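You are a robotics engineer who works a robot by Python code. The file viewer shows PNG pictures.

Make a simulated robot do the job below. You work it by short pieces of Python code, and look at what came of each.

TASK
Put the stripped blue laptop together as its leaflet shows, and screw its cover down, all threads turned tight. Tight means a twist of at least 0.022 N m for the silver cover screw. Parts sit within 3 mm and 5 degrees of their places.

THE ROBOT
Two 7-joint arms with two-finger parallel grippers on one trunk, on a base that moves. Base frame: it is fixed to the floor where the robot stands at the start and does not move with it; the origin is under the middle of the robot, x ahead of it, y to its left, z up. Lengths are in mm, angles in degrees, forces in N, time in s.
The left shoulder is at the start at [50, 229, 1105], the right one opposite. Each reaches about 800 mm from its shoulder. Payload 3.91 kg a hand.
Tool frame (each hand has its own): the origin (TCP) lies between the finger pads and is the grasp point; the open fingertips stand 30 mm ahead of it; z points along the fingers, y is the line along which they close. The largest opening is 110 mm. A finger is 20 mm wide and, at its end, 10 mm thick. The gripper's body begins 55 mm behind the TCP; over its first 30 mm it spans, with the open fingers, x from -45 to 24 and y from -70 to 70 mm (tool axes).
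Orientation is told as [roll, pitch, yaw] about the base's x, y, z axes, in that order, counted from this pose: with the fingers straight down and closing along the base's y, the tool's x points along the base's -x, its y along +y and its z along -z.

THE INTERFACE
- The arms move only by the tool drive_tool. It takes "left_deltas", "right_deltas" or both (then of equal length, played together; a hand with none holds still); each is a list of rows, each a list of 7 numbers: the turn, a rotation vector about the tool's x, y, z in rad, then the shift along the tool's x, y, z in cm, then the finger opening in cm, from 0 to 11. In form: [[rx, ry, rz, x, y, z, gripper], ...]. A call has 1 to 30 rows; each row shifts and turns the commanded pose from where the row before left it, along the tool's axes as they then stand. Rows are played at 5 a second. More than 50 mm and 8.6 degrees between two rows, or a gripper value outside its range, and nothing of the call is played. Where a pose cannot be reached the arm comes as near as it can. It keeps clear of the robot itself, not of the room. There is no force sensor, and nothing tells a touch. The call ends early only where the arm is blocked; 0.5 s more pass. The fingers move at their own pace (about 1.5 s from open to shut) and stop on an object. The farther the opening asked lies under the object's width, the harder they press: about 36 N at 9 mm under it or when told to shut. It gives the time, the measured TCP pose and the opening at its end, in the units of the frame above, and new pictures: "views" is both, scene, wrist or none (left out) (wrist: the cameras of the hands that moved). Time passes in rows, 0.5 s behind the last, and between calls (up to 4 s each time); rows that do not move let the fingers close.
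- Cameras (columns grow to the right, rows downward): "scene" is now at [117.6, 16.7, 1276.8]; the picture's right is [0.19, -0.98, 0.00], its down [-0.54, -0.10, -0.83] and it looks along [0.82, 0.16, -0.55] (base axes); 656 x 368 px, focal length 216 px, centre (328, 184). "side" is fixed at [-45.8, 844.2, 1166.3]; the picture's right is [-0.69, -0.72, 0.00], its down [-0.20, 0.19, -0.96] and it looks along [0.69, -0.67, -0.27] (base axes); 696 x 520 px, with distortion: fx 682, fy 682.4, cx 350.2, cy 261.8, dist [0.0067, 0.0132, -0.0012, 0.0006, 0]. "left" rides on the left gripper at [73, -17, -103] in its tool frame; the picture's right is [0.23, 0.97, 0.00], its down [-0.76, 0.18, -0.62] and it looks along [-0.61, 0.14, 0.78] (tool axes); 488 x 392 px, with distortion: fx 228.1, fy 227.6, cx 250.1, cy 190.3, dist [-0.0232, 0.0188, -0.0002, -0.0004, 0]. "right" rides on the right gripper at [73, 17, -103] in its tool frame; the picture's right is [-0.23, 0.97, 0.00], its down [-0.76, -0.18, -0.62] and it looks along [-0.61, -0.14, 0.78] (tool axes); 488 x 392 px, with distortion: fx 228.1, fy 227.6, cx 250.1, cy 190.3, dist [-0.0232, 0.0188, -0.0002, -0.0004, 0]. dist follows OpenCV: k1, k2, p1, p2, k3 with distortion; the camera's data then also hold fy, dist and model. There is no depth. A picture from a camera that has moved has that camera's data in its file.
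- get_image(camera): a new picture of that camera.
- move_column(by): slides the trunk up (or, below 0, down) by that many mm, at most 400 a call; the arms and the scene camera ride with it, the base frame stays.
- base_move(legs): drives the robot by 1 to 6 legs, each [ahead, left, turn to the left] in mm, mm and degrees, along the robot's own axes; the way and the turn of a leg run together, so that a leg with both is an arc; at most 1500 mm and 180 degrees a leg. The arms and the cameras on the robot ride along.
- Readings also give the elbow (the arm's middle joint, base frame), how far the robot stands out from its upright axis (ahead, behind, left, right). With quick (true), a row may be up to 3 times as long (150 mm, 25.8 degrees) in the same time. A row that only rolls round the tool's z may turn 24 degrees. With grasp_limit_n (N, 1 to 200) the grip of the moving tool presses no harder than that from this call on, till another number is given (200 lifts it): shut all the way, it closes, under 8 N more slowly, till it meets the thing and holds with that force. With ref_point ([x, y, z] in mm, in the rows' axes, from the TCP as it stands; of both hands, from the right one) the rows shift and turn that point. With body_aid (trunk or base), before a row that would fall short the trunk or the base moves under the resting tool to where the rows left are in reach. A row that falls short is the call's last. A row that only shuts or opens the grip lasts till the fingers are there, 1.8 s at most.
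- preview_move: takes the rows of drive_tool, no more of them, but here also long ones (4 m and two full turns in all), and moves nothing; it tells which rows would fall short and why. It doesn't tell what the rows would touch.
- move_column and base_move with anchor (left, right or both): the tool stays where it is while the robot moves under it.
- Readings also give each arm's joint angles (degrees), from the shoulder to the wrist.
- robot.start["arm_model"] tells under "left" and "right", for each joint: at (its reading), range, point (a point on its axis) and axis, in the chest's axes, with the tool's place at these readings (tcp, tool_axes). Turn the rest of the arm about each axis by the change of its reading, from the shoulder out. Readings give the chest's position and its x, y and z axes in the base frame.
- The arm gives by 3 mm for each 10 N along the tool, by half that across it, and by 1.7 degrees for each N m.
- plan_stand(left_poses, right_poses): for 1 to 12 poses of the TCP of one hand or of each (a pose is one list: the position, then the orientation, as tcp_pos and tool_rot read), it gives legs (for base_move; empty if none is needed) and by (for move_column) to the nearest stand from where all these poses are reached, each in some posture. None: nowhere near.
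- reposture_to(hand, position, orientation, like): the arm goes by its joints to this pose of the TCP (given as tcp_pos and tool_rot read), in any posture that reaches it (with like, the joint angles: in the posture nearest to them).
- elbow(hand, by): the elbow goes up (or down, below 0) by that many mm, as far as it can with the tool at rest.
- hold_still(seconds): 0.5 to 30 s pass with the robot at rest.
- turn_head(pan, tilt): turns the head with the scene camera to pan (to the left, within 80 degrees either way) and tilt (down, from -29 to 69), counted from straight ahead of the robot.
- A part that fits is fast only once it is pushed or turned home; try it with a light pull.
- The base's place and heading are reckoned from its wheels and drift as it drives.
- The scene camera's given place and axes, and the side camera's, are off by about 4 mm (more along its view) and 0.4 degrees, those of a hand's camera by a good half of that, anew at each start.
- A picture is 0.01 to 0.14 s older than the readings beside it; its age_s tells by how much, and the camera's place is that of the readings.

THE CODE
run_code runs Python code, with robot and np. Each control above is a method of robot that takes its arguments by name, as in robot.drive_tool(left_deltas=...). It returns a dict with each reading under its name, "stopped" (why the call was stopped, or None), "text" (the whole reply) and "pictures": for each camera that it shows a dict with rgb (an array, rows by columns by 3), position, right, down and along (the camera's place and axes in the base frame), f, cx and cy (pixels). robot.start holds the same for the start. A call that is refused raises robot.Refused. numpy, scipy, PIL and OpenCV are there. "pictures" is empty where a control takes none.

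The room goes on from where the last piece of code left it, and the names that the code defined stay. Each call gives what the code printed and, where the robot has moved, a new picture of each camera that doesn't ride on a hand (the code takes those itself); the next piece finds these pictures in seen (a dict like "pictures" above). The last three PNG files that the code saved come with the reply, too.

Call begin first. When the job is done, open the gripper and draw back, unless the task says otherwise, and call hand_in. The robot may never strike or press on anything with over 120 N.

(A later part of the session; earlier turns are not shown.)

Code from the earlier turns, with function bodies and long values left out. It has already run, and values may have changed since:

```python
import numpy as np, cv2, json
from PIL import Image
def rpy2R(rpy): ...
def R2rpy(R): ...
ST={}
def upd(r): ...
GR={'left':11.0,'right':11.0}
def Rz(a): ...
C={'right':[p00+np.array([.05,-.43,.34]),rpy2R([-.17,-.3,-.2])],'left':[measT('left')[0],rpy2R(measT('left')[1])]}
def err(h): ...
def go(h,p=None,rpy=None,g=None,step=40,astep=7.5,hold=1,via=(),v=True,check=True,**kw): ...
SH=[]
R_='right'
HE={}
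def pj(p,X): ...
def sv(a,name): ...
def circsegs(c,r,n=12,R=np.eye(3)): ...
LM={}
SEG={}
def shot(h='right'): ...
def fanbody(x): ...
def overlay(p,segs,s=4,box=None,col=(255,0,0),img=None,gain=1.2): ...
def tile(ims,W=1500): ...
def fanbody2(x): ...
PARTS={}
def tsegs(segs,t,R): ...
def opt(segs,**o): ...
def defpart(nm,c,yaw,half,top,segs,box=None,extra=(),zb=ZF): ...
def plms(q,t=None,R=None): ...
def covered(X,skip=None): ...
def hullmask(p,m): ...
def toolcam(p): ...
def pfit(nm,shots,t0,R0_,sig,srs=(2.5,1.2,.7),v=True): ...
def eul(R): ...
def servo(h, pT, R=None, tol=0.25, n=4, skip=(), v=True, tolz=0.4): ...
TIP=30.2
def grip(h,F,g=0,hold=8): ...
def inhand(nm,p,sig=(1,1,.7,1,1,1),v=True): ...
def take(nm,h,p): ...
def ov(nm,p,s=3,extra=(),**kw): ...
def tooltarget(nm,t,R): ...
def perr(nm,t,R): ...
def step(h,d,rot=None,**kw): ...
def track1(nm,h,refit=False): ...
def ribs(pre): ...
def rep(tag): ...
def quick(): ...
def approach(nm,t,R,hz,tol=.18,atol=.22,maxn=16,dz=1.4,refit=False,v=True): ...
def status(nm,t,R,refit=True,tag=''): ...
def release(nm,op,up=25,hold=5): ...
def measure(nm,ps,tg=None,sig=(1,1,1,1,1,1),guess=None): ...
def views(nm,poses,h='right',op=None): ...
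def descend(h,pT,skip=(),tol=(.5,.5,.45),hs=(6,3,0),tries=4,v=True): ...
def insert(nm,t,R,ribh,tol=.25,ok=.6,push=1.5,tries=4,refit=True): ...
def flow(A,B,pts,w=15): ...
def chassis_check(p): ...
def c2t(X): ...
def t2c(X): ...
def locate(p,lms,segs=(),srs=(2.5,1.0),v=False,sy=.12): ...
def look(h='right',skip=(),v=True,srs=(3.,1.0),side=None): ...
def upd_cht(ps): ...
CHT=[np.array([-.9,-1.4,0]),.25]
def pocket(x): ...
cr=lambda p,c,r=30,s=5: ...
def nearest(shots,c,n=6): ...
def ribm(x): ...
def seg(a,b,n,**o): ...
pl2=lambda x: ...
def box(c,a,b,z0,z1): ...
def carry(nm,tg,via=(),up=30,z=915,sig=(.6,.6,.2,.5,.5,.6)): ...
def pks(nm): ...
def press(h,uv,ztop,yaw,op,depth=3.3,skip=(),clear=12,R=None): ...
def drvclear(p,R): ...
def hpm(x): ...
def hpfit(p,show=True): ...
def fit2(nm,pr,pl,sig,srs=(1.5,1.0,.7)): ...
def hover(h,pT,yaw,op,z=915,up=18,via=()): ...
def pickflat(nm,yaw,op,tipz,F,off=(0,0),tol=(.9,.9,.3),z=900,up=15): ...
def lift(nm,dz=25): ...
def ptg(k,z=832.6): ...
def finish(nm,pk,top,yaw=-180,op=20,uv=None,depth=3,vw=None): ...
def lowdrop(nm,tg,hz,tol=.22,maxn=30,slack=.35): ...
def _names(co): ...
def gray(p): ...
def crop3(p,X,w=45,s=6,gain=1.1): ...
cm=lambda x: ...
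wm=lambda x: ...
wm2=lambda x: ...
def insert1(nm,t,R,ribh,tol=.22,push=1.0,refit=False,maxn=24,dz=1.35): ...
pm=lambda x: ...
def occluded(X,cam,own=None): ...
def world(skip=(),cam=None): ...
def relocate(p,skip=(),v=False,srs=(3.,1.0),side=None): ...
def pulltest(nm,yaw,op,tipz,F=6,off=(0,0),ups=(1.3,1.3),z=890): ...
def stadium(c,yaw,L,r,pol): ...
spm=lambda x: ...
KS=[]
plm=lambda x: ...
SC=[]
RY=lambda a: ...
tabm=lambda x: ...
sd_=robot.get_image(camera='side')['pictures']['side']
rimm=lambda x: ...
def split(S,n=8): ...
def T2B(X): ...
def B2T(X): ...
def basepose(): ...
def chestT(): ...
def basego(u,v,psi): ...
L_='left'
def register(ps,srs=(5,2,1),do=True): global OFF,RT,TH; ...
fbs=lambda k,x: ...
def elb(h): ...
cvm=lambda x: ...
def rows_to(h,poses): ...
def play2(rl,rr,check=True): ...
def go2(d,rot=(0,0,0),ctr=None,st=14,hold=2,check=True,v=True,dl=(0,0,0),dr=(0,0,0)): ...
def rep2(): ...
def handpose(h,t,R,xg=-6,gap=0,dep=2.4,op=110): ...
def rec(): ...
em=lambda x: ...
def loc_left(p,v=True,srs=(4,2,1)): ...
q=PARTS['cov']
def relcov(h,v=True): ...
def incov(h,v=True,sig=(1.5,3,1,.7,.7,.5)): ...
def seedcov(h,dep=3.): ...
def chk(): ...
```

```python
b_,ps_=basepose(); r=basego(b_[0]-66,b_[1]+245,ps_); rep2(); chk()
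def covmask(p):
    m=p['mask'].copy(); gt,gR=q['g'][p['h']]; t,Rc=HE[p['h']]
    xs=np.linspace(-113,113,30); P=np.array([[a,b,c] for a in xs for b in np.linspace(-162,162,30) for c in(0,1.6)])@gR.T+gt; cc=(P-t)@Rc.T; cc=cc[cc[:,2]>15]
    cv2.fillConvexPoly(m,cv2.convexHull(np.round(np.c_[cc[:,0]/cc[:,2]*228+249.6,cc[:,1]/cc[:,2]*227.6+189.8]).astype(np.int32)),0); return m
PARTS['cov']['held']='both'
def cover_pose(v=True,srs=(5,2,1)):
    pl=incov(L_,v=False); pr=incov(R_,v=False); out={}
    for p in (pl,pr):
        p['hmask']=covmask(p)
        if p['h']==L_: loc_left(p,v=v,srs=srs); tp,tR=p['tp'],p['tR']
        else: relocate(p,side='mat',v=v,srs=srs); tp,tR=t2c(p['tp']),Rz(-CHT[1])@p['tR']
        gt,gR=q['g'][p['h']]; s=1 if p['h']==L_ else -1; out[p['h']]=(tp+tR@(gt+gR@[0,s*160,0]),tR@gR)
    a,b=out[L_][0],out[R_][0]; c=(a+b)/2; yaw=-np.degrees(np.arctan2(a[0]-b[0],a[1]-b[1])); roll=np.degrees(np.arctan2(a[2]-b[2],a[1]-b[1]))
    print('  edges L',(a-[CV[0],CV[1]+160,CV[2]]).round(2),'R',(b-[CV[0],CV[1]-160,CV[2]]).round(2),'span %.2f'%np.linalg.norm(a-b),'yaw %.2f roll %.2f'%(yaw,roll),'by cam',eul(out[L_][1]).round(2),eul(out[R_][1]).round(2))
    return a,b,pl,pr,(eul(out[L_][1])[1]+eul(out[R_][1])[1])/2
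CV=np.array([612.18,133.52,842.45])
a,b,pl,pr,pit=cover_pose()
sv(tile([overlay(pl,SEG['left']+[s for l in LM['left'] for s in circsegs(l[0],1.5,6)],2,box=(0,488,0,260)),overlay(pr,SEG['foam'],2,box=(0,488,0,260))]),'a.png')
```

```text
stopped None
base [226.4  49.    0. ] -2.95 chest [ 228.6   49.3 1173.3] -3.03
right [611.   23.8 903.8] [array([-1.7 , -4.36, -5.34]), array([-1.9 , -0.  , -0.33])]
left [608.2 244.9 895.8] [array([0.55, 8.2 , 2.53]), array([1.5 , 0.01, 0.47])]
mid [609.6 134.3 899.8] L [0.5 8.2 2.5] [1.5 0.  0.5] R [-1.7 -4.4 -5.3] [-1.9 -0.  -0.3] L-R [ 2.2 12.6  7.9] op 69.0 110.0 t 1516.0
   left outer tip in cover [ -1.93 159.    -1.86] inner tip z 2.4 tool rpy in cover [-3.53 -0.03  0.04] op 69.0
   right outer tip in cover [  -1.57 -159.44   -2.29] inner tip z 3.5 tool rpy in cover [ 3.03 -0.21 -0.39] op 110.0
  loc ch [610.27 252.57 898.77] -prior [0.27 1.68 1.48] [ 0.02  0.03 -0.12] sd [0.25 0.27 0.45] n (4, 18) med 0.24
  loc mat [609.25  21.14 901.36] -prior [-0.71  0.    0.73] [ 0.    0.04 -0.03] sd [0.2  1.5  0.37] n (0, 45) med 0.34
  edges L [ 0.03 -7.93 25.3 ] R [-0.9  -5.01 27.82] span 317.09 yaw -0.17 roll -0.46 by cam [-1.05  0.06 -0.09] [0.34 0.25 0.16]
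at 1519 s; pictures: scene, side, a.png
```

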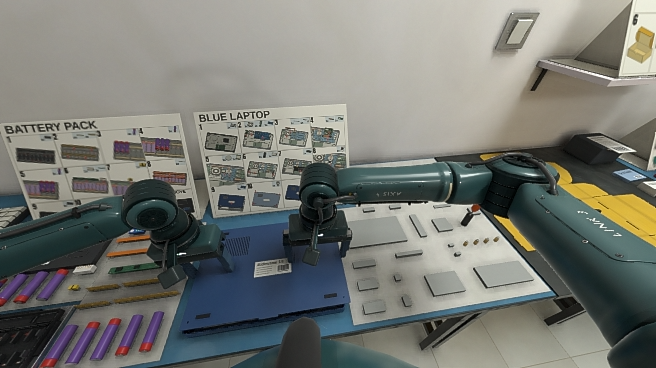

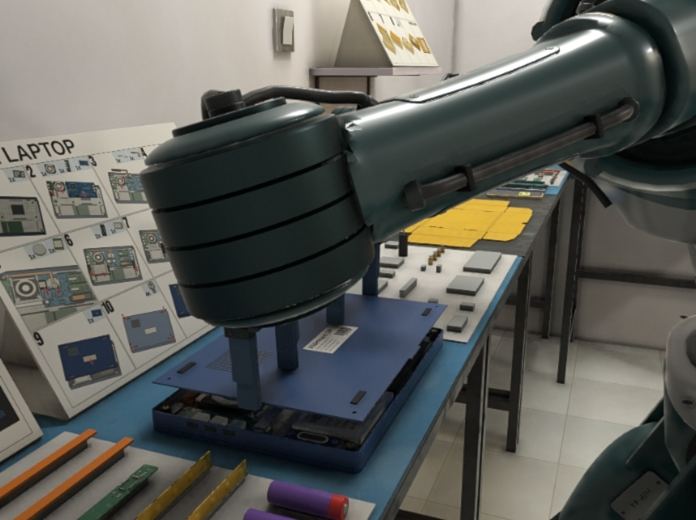

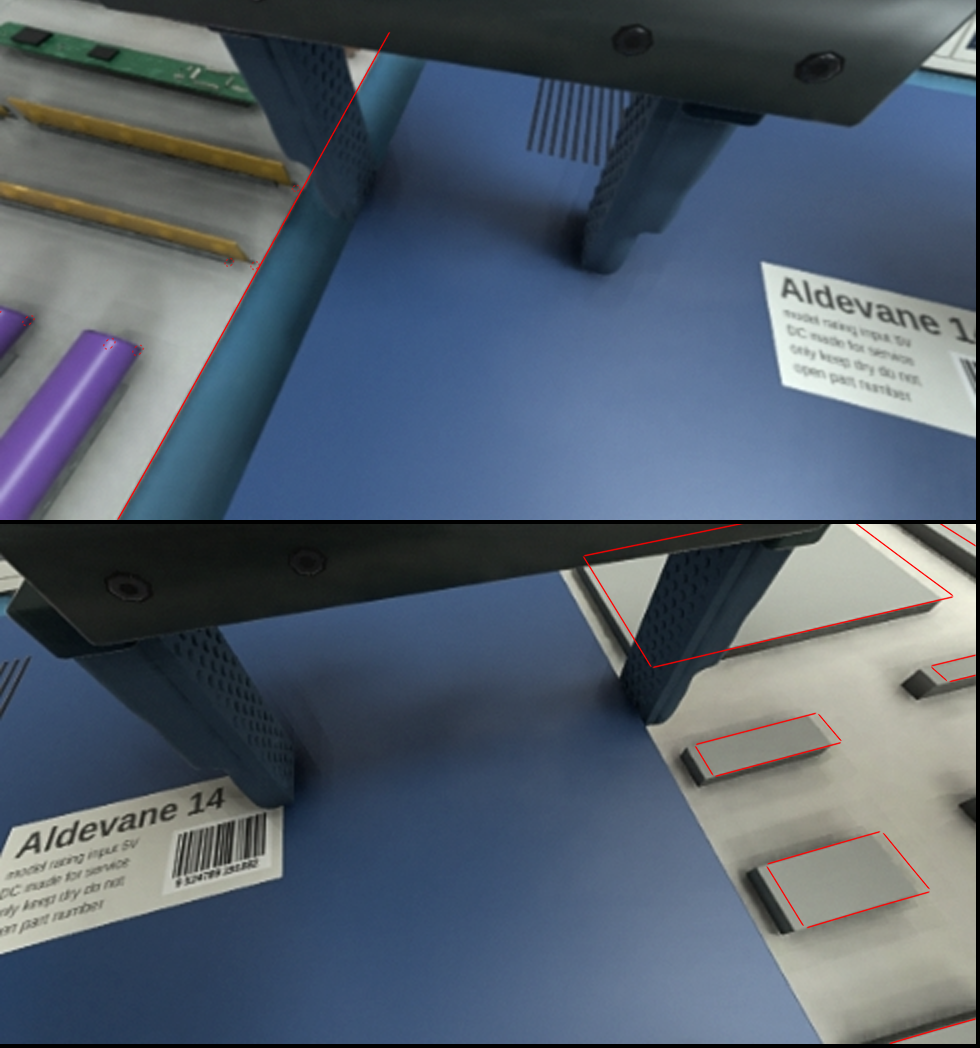

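```python
def cover_pose(v=True,srs=(4,2,1)):
    pl=incov(L_,v=False); pr=incov(R_,v=False); out={}
    for p in (pl,pr):
        p['hmask']=covmask(p); p['cp0']=p['cp']; p['cp']=p['tcp'].copy(); p['cR']=p['R'].copy()
        if p['h']==L_: loc_left(p,v=v,srs=srs); tp,tR=p['tp'],p['tR']
        else: relocate(p,side='mat',v=v,srs=(1.9,1.9,1.2,.8)); tp,tR=t2c(p['tp']),Rz(-CHT[1])@p['tR']
        gt,gR=q['g'][p['h']]; s=1 if p['h']==L_ else -1; out[p['h']]=(tp+tR@(gt+gR@[0,s*160,0]),tR@gR)
    a,b=out[L_][0],out[R_][0]; c=(a+b)/2; yaw=-np.degrees(np.arctan2(a[0]-b[0],a[1]-b[1])); roll=np.degrees(np.arctan2(a[2]-b[2],a[1]-b[1]))
    ea,eb=a-[CV[0],CV[1]+160,CV[2]],b-[CV[0],CV[1]-160,CV[2]]
    print('  edges L',ea.round(2),'R',eb.round(2),'span %.2f'%np.linalg.norm(a-b),'yaw %.2f roll %.2f'%(yaw,roll),'by cam',eul(out[L_][1]).round(2),eul(out[R_][1]).round(2))
    return ea,eb,pl,pr,(eul(out[L_][1])[1]+eul(out[R_][1])[1])/2
ea,eb,pl,pr,pit=cover_pose()
sv(tile([overlay(pl,SEG['left']+[s for l in LM['left'] for s in circsegs(l[0],1.5,6)],2,box=(0,488,0,260)),overlay(pr,SEG['foam'],2,box=(0,488,0,260))]),'a.png')
```

```text
loc ch [610.37 251.69 898.21] -prior [ 0.14 -2.48 -0.09] [ 0.03  0.04 -0.24] sd [0.25 0.28 0.5 ] n (5, 18) med 0.27
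  loc mat [609.8   17.96 899.55] -prior [ 0.52 -1.43  1.05] [ 0.06  0.17 -0.07] sd [0.2  0.21 0.38] n (0, 57) med 0.51
  edges L [ 0.08 -8.49 25.1 ] R [-0.6  -8.57 26.66] span 320.09 yaw -0.12 roll -0.28 by cam [-0.44  0.07 -0.02] [-0.37  0.38 -0.02]
at 1522 s; pictures: a.png
```

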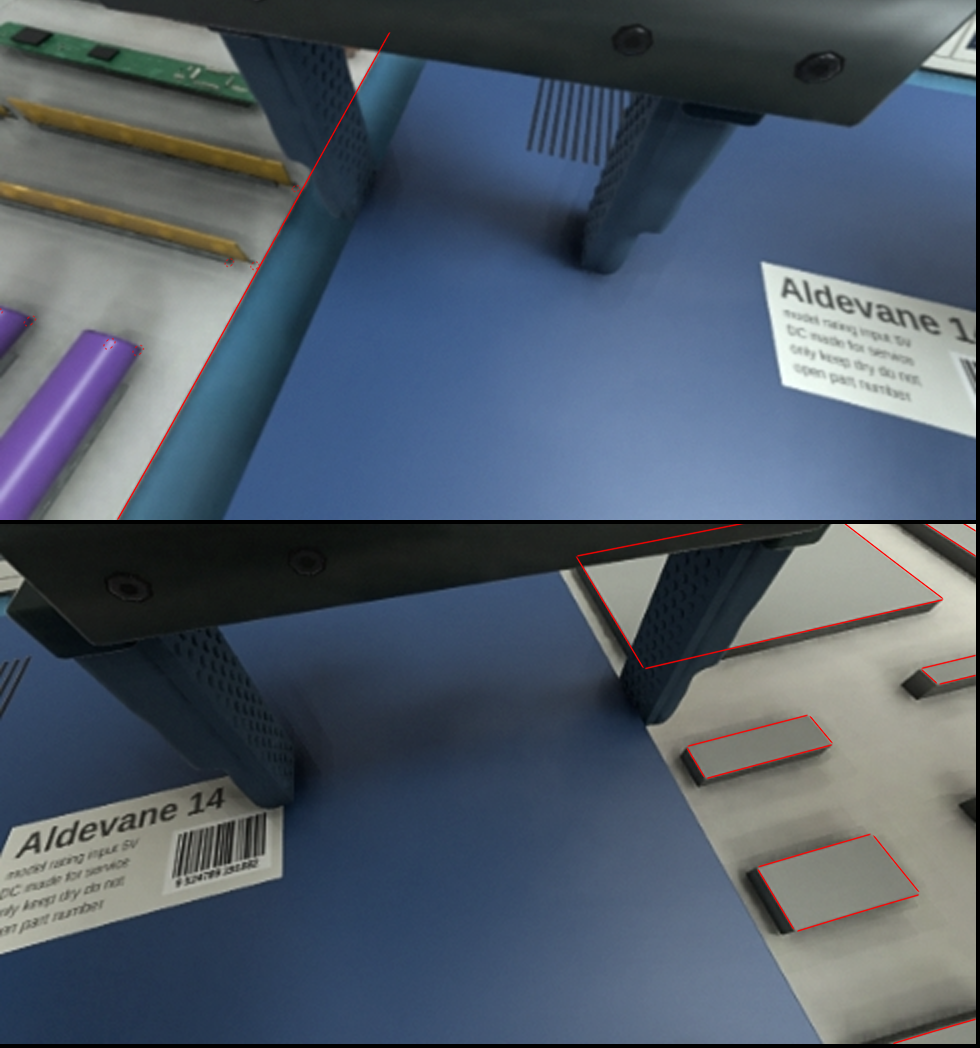

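```python
def servo_cov(hz,n=4,tol=.45,gain=.8):
    global ea,eb,pl,pr,pit
    for k in range(n):
        ev=(ea[1]+eb[1])/2; dl=np.array([-ea[0]*gain,-ev*gain,hz-ea[2]]); dr=np.array([-eb[0]*gain,-ev*gain,hz-eb[2]])
        if k and max(abs(ea[0]),abs(eb[0]),abs(ev))<tol and max(abs(dl[2]),abs(dr[2]))<.7: break
        m_=(dl+dr)/2; go2(m_,dl=dl-m_,dr=dr-m_,st=6,check=False,v=False); ea,eb,pl,pr,pit=cover_pose(v=False)
servo_cov(12,2); servo_cov(5.5,2); rep2()
GR[L_]=6.55; go2([0,0,0],hold=3,check=False)
for k in range(2):
    go2([0,0,0],dl=(0,1.8,0),dr=(0,-1.6,0),hold=3,check=False); ea,eb,pl,pr,pit=cover_pose(v=False); chk()
```

```text
edges L [ 0.5  -2.15 11.44] R [ 0.32 -2.18 12.17] span 320.04 yaw -0.03 roll -0.13 by cam [-0.2   0.14  0.06] [-0.13  0.33  0.01]
  edges L [-0.24 -0.12 11.32] R [-0.29 -0.4  11.31] span 320.27 yaw -0.01 roll 0.00 by cam [-0.12  0.03  0.01] [0.01 0.34 0.05]
  edges L [0.54 0.52 6.6 ] R [0.6  0.13 5.45] span 320.39 yaw 0.01 roll 0.20 by cam [0.13 0.1  0.05] [ 0.21  0.29 -0.02]
  edges L [0.21 0.57 5.74] R [-0.65  0.24  5.73] span 320.34 yaw -0.15 roll 0.00 by cam [-0.1   0.02 -0.13] [-0.01  0.3  -0.11]
mid [609.2 142.8 879.8] L [1.1 9.3 2.2] [1.5 0.  0.4] R [ 0.1 -3.2 -5.2] [-1.8 -0.  -0.3] L-R [ 1.  12.5  7.4] op 69.1 110.0 t 1533.9
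mid [609.2 142.8 879.8] L [1.1 9.3 2.2] [1.5 0.  0.4] R [ 0.1 -3.1 -5.2] [-1.8 -0.  -0.3] L-R [ 1.  12.4  7.4] op 69.1 110.0 t 1537.2
mid [609.2 142.9 879.8] L [0.  7.4 1.7] [1.5 0.2 0.2] R [-0.5 -3.6 -3.6] [-1.6  0.2 -0.2] L-R [ 0.5 11.1  5.3] op 67.3 109.9 t 1538.1
  edges L [-0.94 -0.2   5.42] R [-0.29 -0.24  6.09] span 320.04 yaw 0.12 roll -0.12 by cam [-0.08  0.26  0.17] [-0.22  0.62  0.14]
   left outer tip in cover [ -1.93 159.06  -1.94] inner tip z 2.7 tool rpy in cover [-3.92 -0.04 -0.3 ] op 67.3
   right outer tip in cover [  -1.57 -159.44   -2.27] inner tip z 3.8 tool rpy in cover [ 3.18 -0.33 -0.53] op 109.9
mid [609.2 143.  879.8] L [0.1 6.  2.2] [1.1 0.2 0.1] R [-1.1 -1.1 -3.6] [-1.3  0.1 -0.3] L-R [1.2 7.  5.8] op 67.1 109.9 t 1539.0
  edges L [-0.83 -0.33  6.02] R [-1.32 -0.3   5.86] span 319.97 yaw -0.09 roll 0.03 by cam [-0.14  0.26 -0.07] [-0.08  0.52 -0.13]
   left outer tip in cover [ -1.97 159.16  -1.9 ] inner tip z 3.1 tool rpy in cover [-4.27 -0.02 -0.19] op 67.1
   right outer tip in cover [  -1.57 -159.46   -2.28] inner tip z 4.1 tool rpy in cover [ 3.33 -0.32 -0.31] op 109.9
at 1539 s; pictures: scene, side
```

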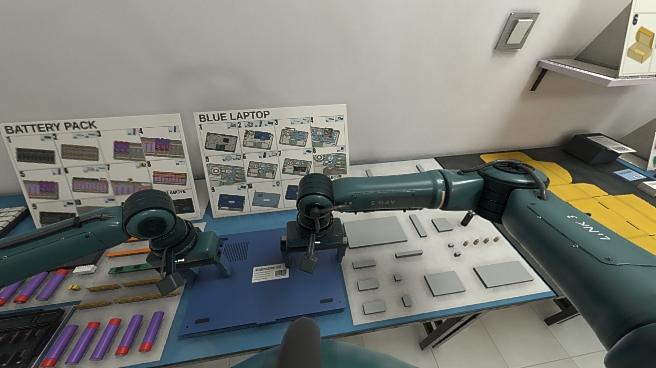

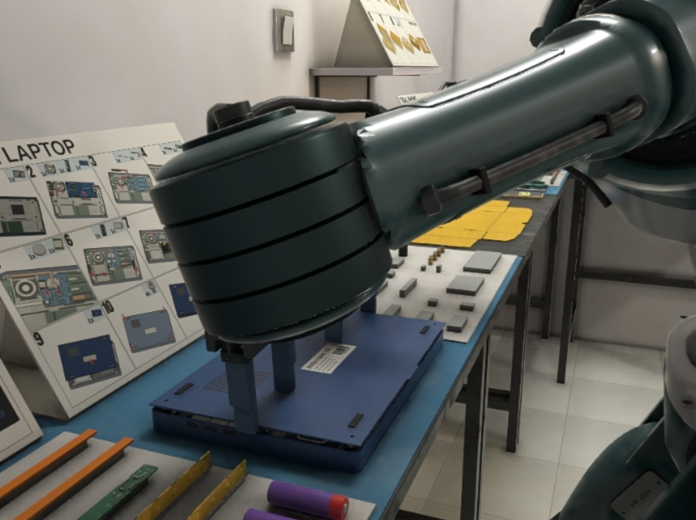

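```python
go2([.8,.2,0],dl=(0,1.8,0),dr=(0,-1.6,0),hold=3,check=False); ea,eb,pl,pr,pit=cover_pose(v=False)
servo_cov(3.6,4,tol=.4,gain=.7); rep2()
for k in range(3):
    ev=(ea[1]+eb[1])/2; dl=np.array([-ea[0]*.5,-ev*.5,-1.3]); dr=np.array([-eb[0]*.5,-ev*.5,-1.3]); m_=(dl+dr)/2
    go2(m_,dl=dl-m_,dr=dr-m_,check=False); ea,eb,pl,pr,pit=cover_pose(v=False)
    if max(ea[2],eb[2])<1.2: break
chk()
```

```text
mid [610.  143.3 879.8] L [0.9 5.1 2.1] [ 1.   0.2 -0.1] R [-1.4 -0.2 -2.9] [-1.   0.2 -0.3] L-R [2.3 5.3 5. ] op 66.3 109.9 t 1539.9
  edges L [ 0.14 -0.32  5.49] R [-0.67 -0.31  5.73] span 319.98 yaw -0.14 roll -0.04 by cam [-0.02  0.26 -0.2 ] [-0.05  0.62 -0.17]
  edges L [ 0.25 -0.27  3.52] R [ 0.7  -0.31  4.56] span 320.04 yaw 0.08 roll -0.19 by cam [-0.25  0.26  0.07] [-0.26  0.62  0.01]
  edges L [ 0.16 -0.26  3.6 ] R [ 0.27 -0.3   3.46] span 320.04 yaw 0.02 roll 0.03 by cam [-0.06  0.25  0.02] [-0.06  0.56 -0.08]
mid [609.9 143.8 877.3] L [0.1 4.2 1.9] [ 0.9  0.2 -0. ] R [-1.6 -1.3 -3.1] [-1.   0.2 -0.3] L-R [1.7 5.5 5. ] op 66.3 109.9 t 1541.3
mid [609.8 143.9 876. ] L [0.9 4.7 1.9] [ 0.8  0.3 -0. ] R [-0.2 -0.1 -2.8] [-1.   0.2 -0.3] L-R [1.1 4.8 4.7] op 66.3 109.9 t 1542.0
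  edges L [ 0.28 -0.21  2.27] R [-0.27 -0.32  2.74] span 320.12 yaw -0.10 roll -0.09 by cam [-0.17  0.37 -0.03] [-0.23  0.34 -0.19]
mid [609.8 144.  874.7] L [1.1 4.9 2.7] [ 0.8  0.2 -0. ] R [ 0.7 -0.  -2.1] [-1.   0.2 -0.3] L-R [0.5 5.  4.8] op 66.4 109.9 t 1542.7
  edges L [0.34 0.07 1.82] R [-0.46 -0.24  2.76] span 320.31 yaw -0.14 roll -0.17 by cam [-0.11  0.3  -0.  ] [-0.35  0.31 -0.21]
mid [609.8 144.1 873.4] L [0.2 3.7 3. ] [ 1.1 -0.1 -0. ] R [ 0.5  0.  -1. ] [-1.2  0.1 -0.2] L-R [-0.3  3.7  4. ] op 66.5 109.9 t 1543.4
  edges L [ 0.15 -0.01  1.82] R [-0.51  5.34 10.3 ] span 314.76 yaw -0.12 roll -1.54 by cam [-0.04  0.02 -0.11] [-0.41  0.14 -0.02]
   left outer tip in cover [ -1.95 159.14  -1.92] inner tip z 3.1 tool rpy in cover [-4.34 -0.09 -0.32] op 66.5
   right outer tip in cover [  -1.18 -159.27   -3.37] inner tip z 3.6 tool rpy in cover [ 3.65 -0.04 -0.29] op 109.9
at 1543 s; pictures: scene, side
```

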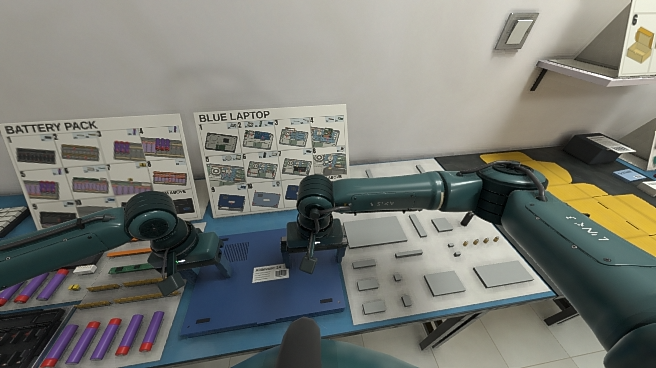

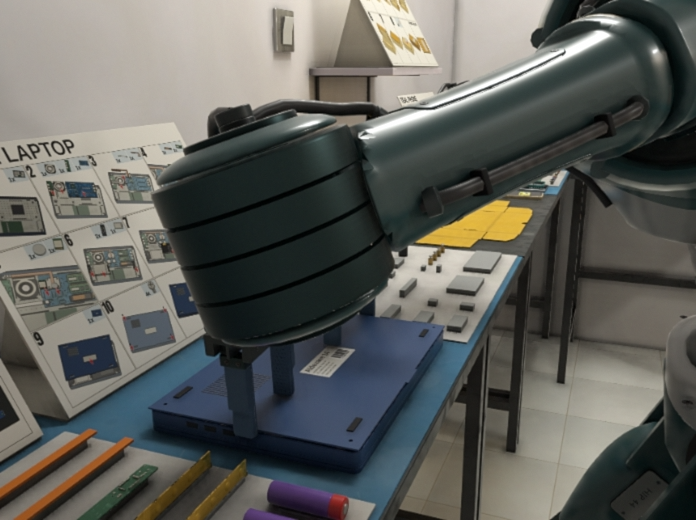

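```python
for k in range(4):
    go2([0,0,.7 if k<2 else 0],dl=(0,1.6,0),dr=(0,-1.5,0),hold=2,check=False)
go2([0,0,2],dl=(0,3,0),dr=(0,-3,0),hold=2,check=False)
go2([0,0,25],st=10,check=False)
PARTS['cov']['held']=None
GR[L_]=11; go(L_,C[L_][0]+[0,60,80],[0,0,0],v=False,grasp_limit_n=20)
go(L_,[560,380,1100],[0,0,0]); go(R_,[600,20,930],[0,0,0])
print(err(L_),err(R_))
p=shot(R_); p['hmask']=p['mask']; relocate(p,side='mat',skip=('cov',),v=True,srs=(1.9,1.9,1.2,.8))
sv(tile([overlay(p,SEG['foam']+tsegs(q['segs'],c2t(CV),Rz(CHT[1])),3,box=(0,488,0,260))]),'a.png')
```

```text
mid [609.8 144.1 874.1] L [-0.1  2.6  2.6] [ 0.5 -0.3 -0. ] R [ 0.5  1.4 -1.4] [-0.9 -0.  -0.2] L-R [-0.7  1.3  4. ] op 66.3 109.9 t 1544.1
mid [609.8 144.2 874.8] L [0.2 3.2 2.9] [ 0.2 -0.  -0.2] R [ 0.6  2.7 -1.8] [-0.6 -0.  -0.2] L-R [-0.4  0.5  4.7] op 65.7 109.9 t 1544.8
mid [609.8 144.2 874.8] L [-0.2  1.5  3.3] [ 0.2 -0.  -0.2] R [-1.4  4.4 -1.9] [-0.4 -0.  -0.2] L-R [ 1.3 -3.   5.2] op 65.7 109.9 t 1545.5
mid [609.8 144.3 874.8] L [1.4 2.5 2.3] [ 0.2 -0.  -0.2] R [-0.9  2.8 -0.9] [-0.4 -0.  -0.2] L-R [ 2.4 -0.3  3.2] op 65.7 109.9 t 1546.2
mid [609.8 144.3 876.8] L [-1.2  2.6  2.5] [ 0.2 -0.  -0.2] R [-0.9  2.4 -0.1] [-0.4 -0.  -0.2] L-R [-0.3  0.2  2.6] op 65.7 109.9 t 1546.9
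mid [609.8 144.3 901.8] L [-1.3  1.4  2.4] [ 0.2 -0.  -0.2] R [-0.3  3.2 -2.2] [-0.4 -0.  -0.2] L-R [-1.  -1.8  4.6] op 65.7 109.9 t 1548.2
l cmd [ 560.  380. 1100.] [0. 0. 0.] err [0.9 1.5 1.5] [-0.1  -0.2  -0.25] open 109.9 J [  83   82  -56  125  106 -112   49] t 1550.7
r cmd [600.  20. 930.] [ 0.  0. -0.] err [ 0.2  2.1 -1.1] [-0.2  -0.2  -0.15] open 109.9 J [ 81  18 -89 107 -99  91 -94] t 1551.5
(array([1.06, 1.35, 1.1 ]), array([-0.1 , -0.1 , -0.15])) (array([ 0.15,  2.08, -1.1 ]), array([-0.2 , -0.2 , -0.15]))
  loc mat [598.39  20.32 929.89] -prior [-1.7  -0.92  0.55] [-0.03  0.16 -0.12] sd [0.21 0.2  0.37] n (0, 74) med 0.42
at 1552 s; pictures: scene, side, a.png
```

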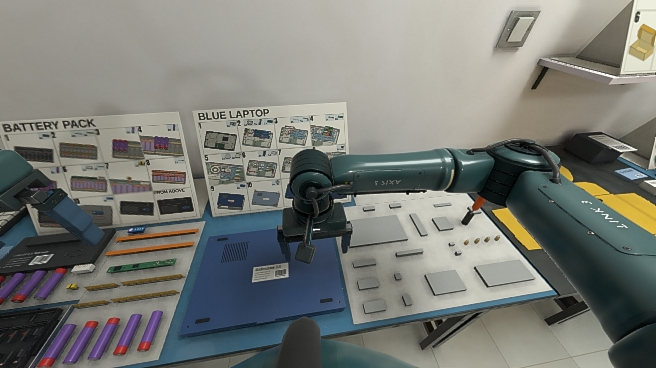

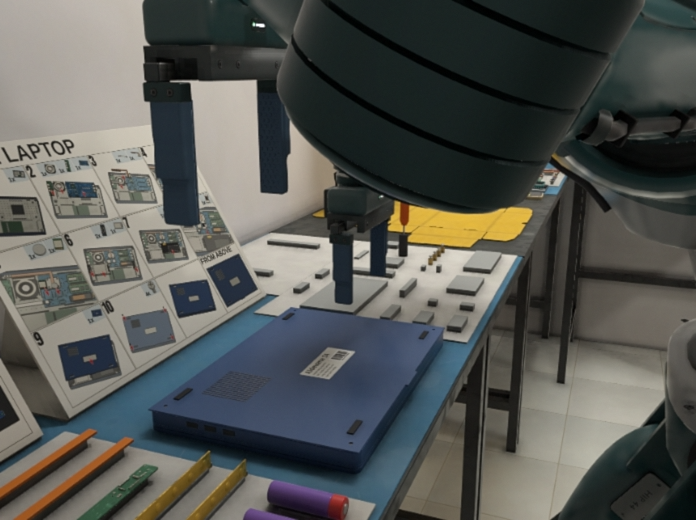

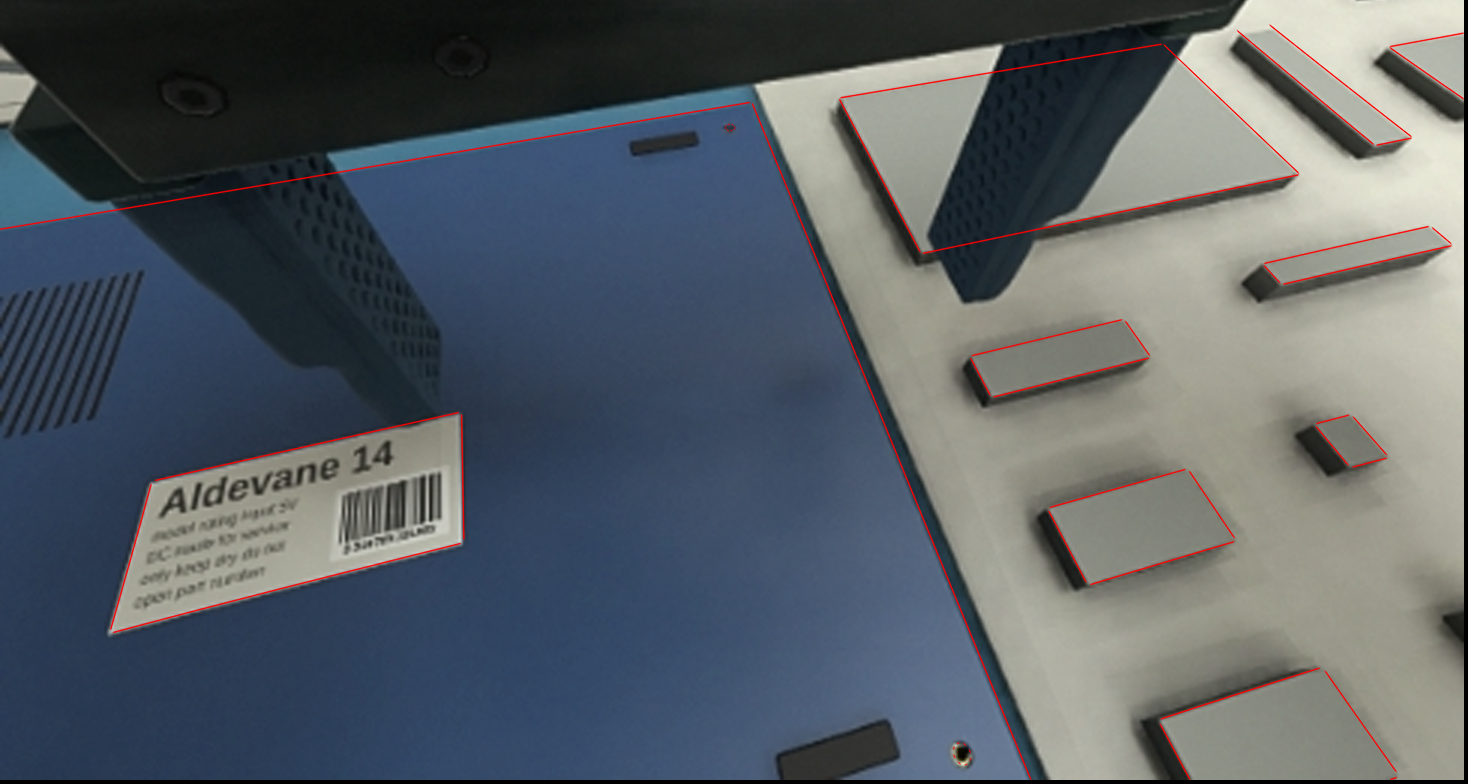

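```python
q=PARTS['cov']; q['t']=CV.copy(); q['R']=np.eye(3)
go(R_,[600,-20,1020],[0,0,-90],v=False)
r=basego(232,125,0)
upd(robot.turn_head(pan=-10,tilt=45))
ps=[]
for h,pp,y in [(R_,[600,-150,930],-90),(R_,[620,-220,900],-180),(R_,[600,-120,900],-135),(R_,[680,-200,900],-90),(R_,[570,-280,900],-90)]:
    go(h,pp,[0,0,y],hold=2,v=False); p_=shot(h); p_['hmask']=p_['mask']; p_['cp0']=p_['cp']; ps.append(p_); print(err(h))
sv(tile([overlay(p_,SEG['foam'],1,box=(0,488,0,260)) for p_ in ps]),'a.png')
```

```text
stopped None
base [230.3 125.2   0. ] -0.15 chest [ 234.1  123.2 1167.4] 0.06
right [ 606.9   74.5 1020. ] [array([-0.55,  3.75, -2.  ]), array([-0.09, -0.1 ,  0.05])]
left [ 547.4  472.1 1100. ] [array([ 1.58,  1.06, -0.2 ]), array([ 0.  , -0.  ,  0.05])]
(array([-2.41,  2.19, -1.6 ]), array([-0.1 , -0.  ,  0.05]))
(array([-0.43,  2.03, -0.5 ]), array([ 0.  , -0.1 ,  0.05]))
(array([-0.46,  3.05, -1.8 ]), array([-0.42, -0.  ,  0.15]))
(array([ 0.2 ,  4.23, -2.2 ]), array([-0.  ,  0.  ,  0.05]))
(array([-0.36,  3.18, -2.2 ]), array([ 0.  , -0.1 ,  0.05]))
at 1569 s; pictures: scene, side, a.png
```

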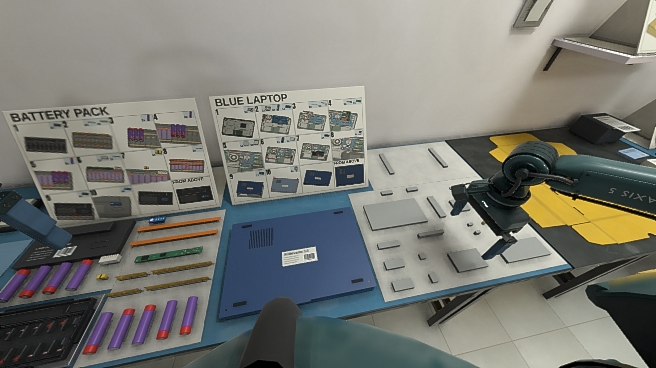

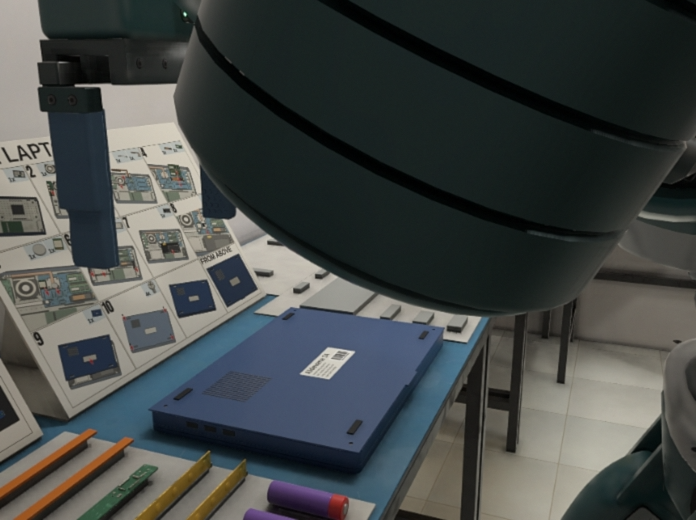

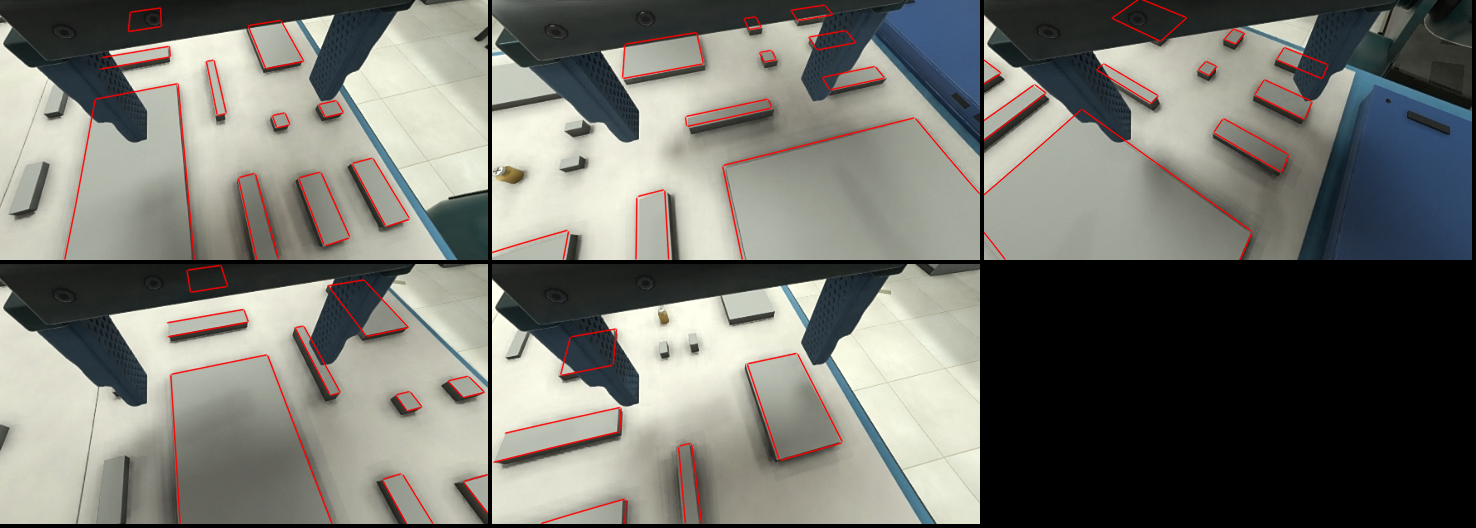

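```python
print(elb(L_),B2T(sd_['position']).round(0))
for p_ in ps: p_['cp']=p_['tcp'].copy()
for p_ in ps: relocate(p_,srs=(1.9,1.9,1.2,.8))
for p_ in ps: p_['cp']=p_['tcp'].copy()
_cp=[p_['cp0'] for p_ in ps]
register(ps,srs=(1.9,1.9,1.2,.8))
d_=np.mean([p_['tcp']-c_ for p_,c_ in zip(ps,_cp)],0); d_[2]=0; C[R_][0]=C[R_][0]+d_; print(d_,err(R_))
go(L_,[640,430,1160],[0,0,0]); print(elb(L_))
HOL=np.array([CV+[du,dv,1.6] for du,dv in[(-97.9,-147.87),(97.9,-147.87),(97.9,147.87),(-97.9,147.87)]])
HV=[]
def camover(X,yaw,h_=140,back=8):
    R=rpy2R([0,0,yaw]); return np.array(X)+[0,0,h_]-R@(HE[R_][0]+[back,0,0])
go(R_,[560,-60,900],[0,0,-90],v=False)
for i,ys in enumerate([(-90,-180),(-180,-90),(-90,-180),(-180,-90)]):
    for y in ys:
        go(R_,c2t(camover(HOL[i],y,141,14)),[0,0,y],g=110,hold=2,v=False); p_=look(R_,side='ch'); p_['hole']=i; HV.append(p_)
sv(tile([crop3(p_,HOL[p_['hole']],12,15,1.3) for p_ in HV]),'a.png')
```

```text
[ 343.  656. 1174.] [ 320.  784. 1166.]
  right mat vis-read [ 0.1 -1.8  0.3] read-cmd [0. 0. 0.] yaw -0.26 (0, 133) [0.12 0.19 0.1 ] med 0.31
  right mat vis-read [-1.97 -3.13 -0.62] read-cmd [0. 0. 0.] yaw -0.32 (0, 102) [0.13 0.13 0.16] med 0.35
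  right mat vis-read [-1.01 -1.79  0.52] read-cmd [0. 0. 0.] yaw -0.15 (0, 85) [0.11 0.14 0.15] med 0.26
  right mat vis-read [-1.21 -3.52 -0.08] read-cmd [0. 0. 0.] yaw -0.15 (0, 115) [0.1  0.18 0.15] med 0.31
  right mat vis-read [-1.41 -1.92  0.97] read-cmd [0. 0. 0.] yaw -0.26 (1, 76) [0.12 0.14 0.18] med 0.31
  shift [-1.1  -2.43  0.22] yaw -0.25 (-0.58, -0.23)
right [array([-0.35,  3.18, -2.2 ]), array([-0.  , -0.1 , -0.02])]
left [array([-1.79,  2.17, -0.3 ]), array([ 0.  , -0.  ,  0.25])]
[-0.69  2.94  0.  ] (array([ 0.34,  0.25, -2.2 ]), array([-0.  , -0.1 , -0.02]))
l cmd [ 640.  430. 1160.] [-0.  0. -0.] err [-1.   1.3  0.8] [-0.3 -0.   0.1] open 109.9 J [ 106   62  -75  104  106 -115   47] t 1569.6
[ 440.  615. 1217.]
  loc ch [500.22 -99.8  882.55] -prior [ 0.    0.51 -0.01] [ 0.   -0.    0.02] sd [1.5  0.31 1.5 ] n (0, 2) med 0.69
Traceback (most recent call last):
  File "code187", line 16, in <module>
    go(R_,c2t(camover(HOL[i],y,141,14)),[0,0,y],g=110,hold=2,v=False); p_=look(R_,side='ch'); p_['hole']=i; HV.append(p_)
    ~~^^^^^^^^^^^^^^^^^^^^^^^^^^^^^^^^^^^^^^^^^^^^^^^^^^^^^^^^^^^^^^^
  File "code17", line 37, in go
    r=play(h,rows+[[0,0,0,0,0,0,GR[h]]]*hold,check,**kw)
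  File "code22", line 19, in play
    return _play(h,rows,check,**kw)
  File "code17", line 28, in play
    if not t.startswith('every'): raise RuntimeError(t)
                                  ^^^^^^^^^^^^^^^^^^^^^
RuntimeError: right hand would fall short: row 3, 4, 5, 6, 7, 8, 9, 10, 11, 12 (row 3: joint 4 at its end (1 is at the shoulder); short by 7.0 mm and 4.0 degrees; the last pose is in reach with the trunk moved by 50.0 mm; with body_aid the robot looks for a place from which the rows are in reach)
at 1572 s; pictures: scene, side
```

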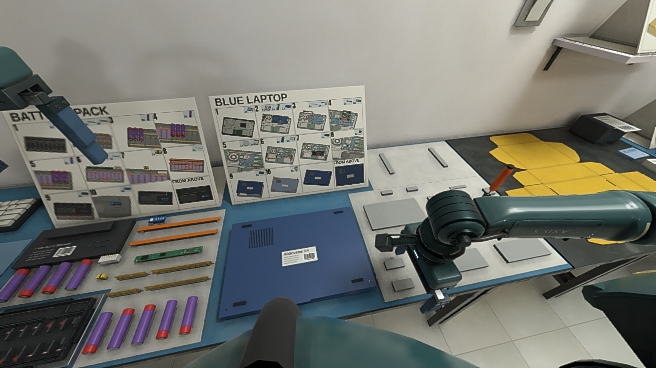

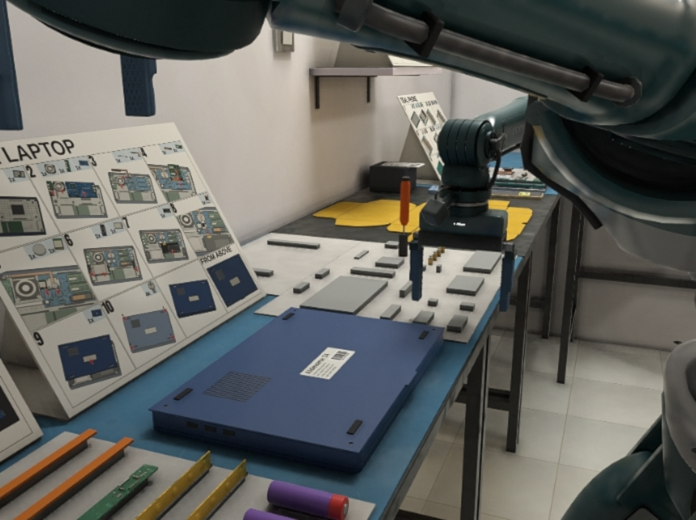

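```python
import inspect
ims=[]
for k in KS:
    p = k if isinstance(k,dict) else SH[k]
    for sc in SC[:4]:
        X=np.array([sc[0],sc[1],836.])
        uv=pj(p,X)[0]
        d=np.linalg.norm(X-p['pos'])
        if 20<uv[0]<468 and 20<uv[1]<270 and d<190:
            ims.append(crop3(p,X,w=16,s=7))
sv(tile(ims[:24]),'a.png')
r=robot.get_image(camera='side'); sv(np.array(Image.fromarray(r['pictures']['side']['rgb']).resize((1392,1040),Image.LANCZOS)),'b.png')
r=robot.get_image(camera='scene'); sv(np.array(Image.fromarray(r['pictures']['scene']['rgb']).resize((1312,736),Image.LANCZOS)),'c.png')
print(len(ims))
```

```text
24
at 1572 s; pictures: a.png, b.png, c.png
```

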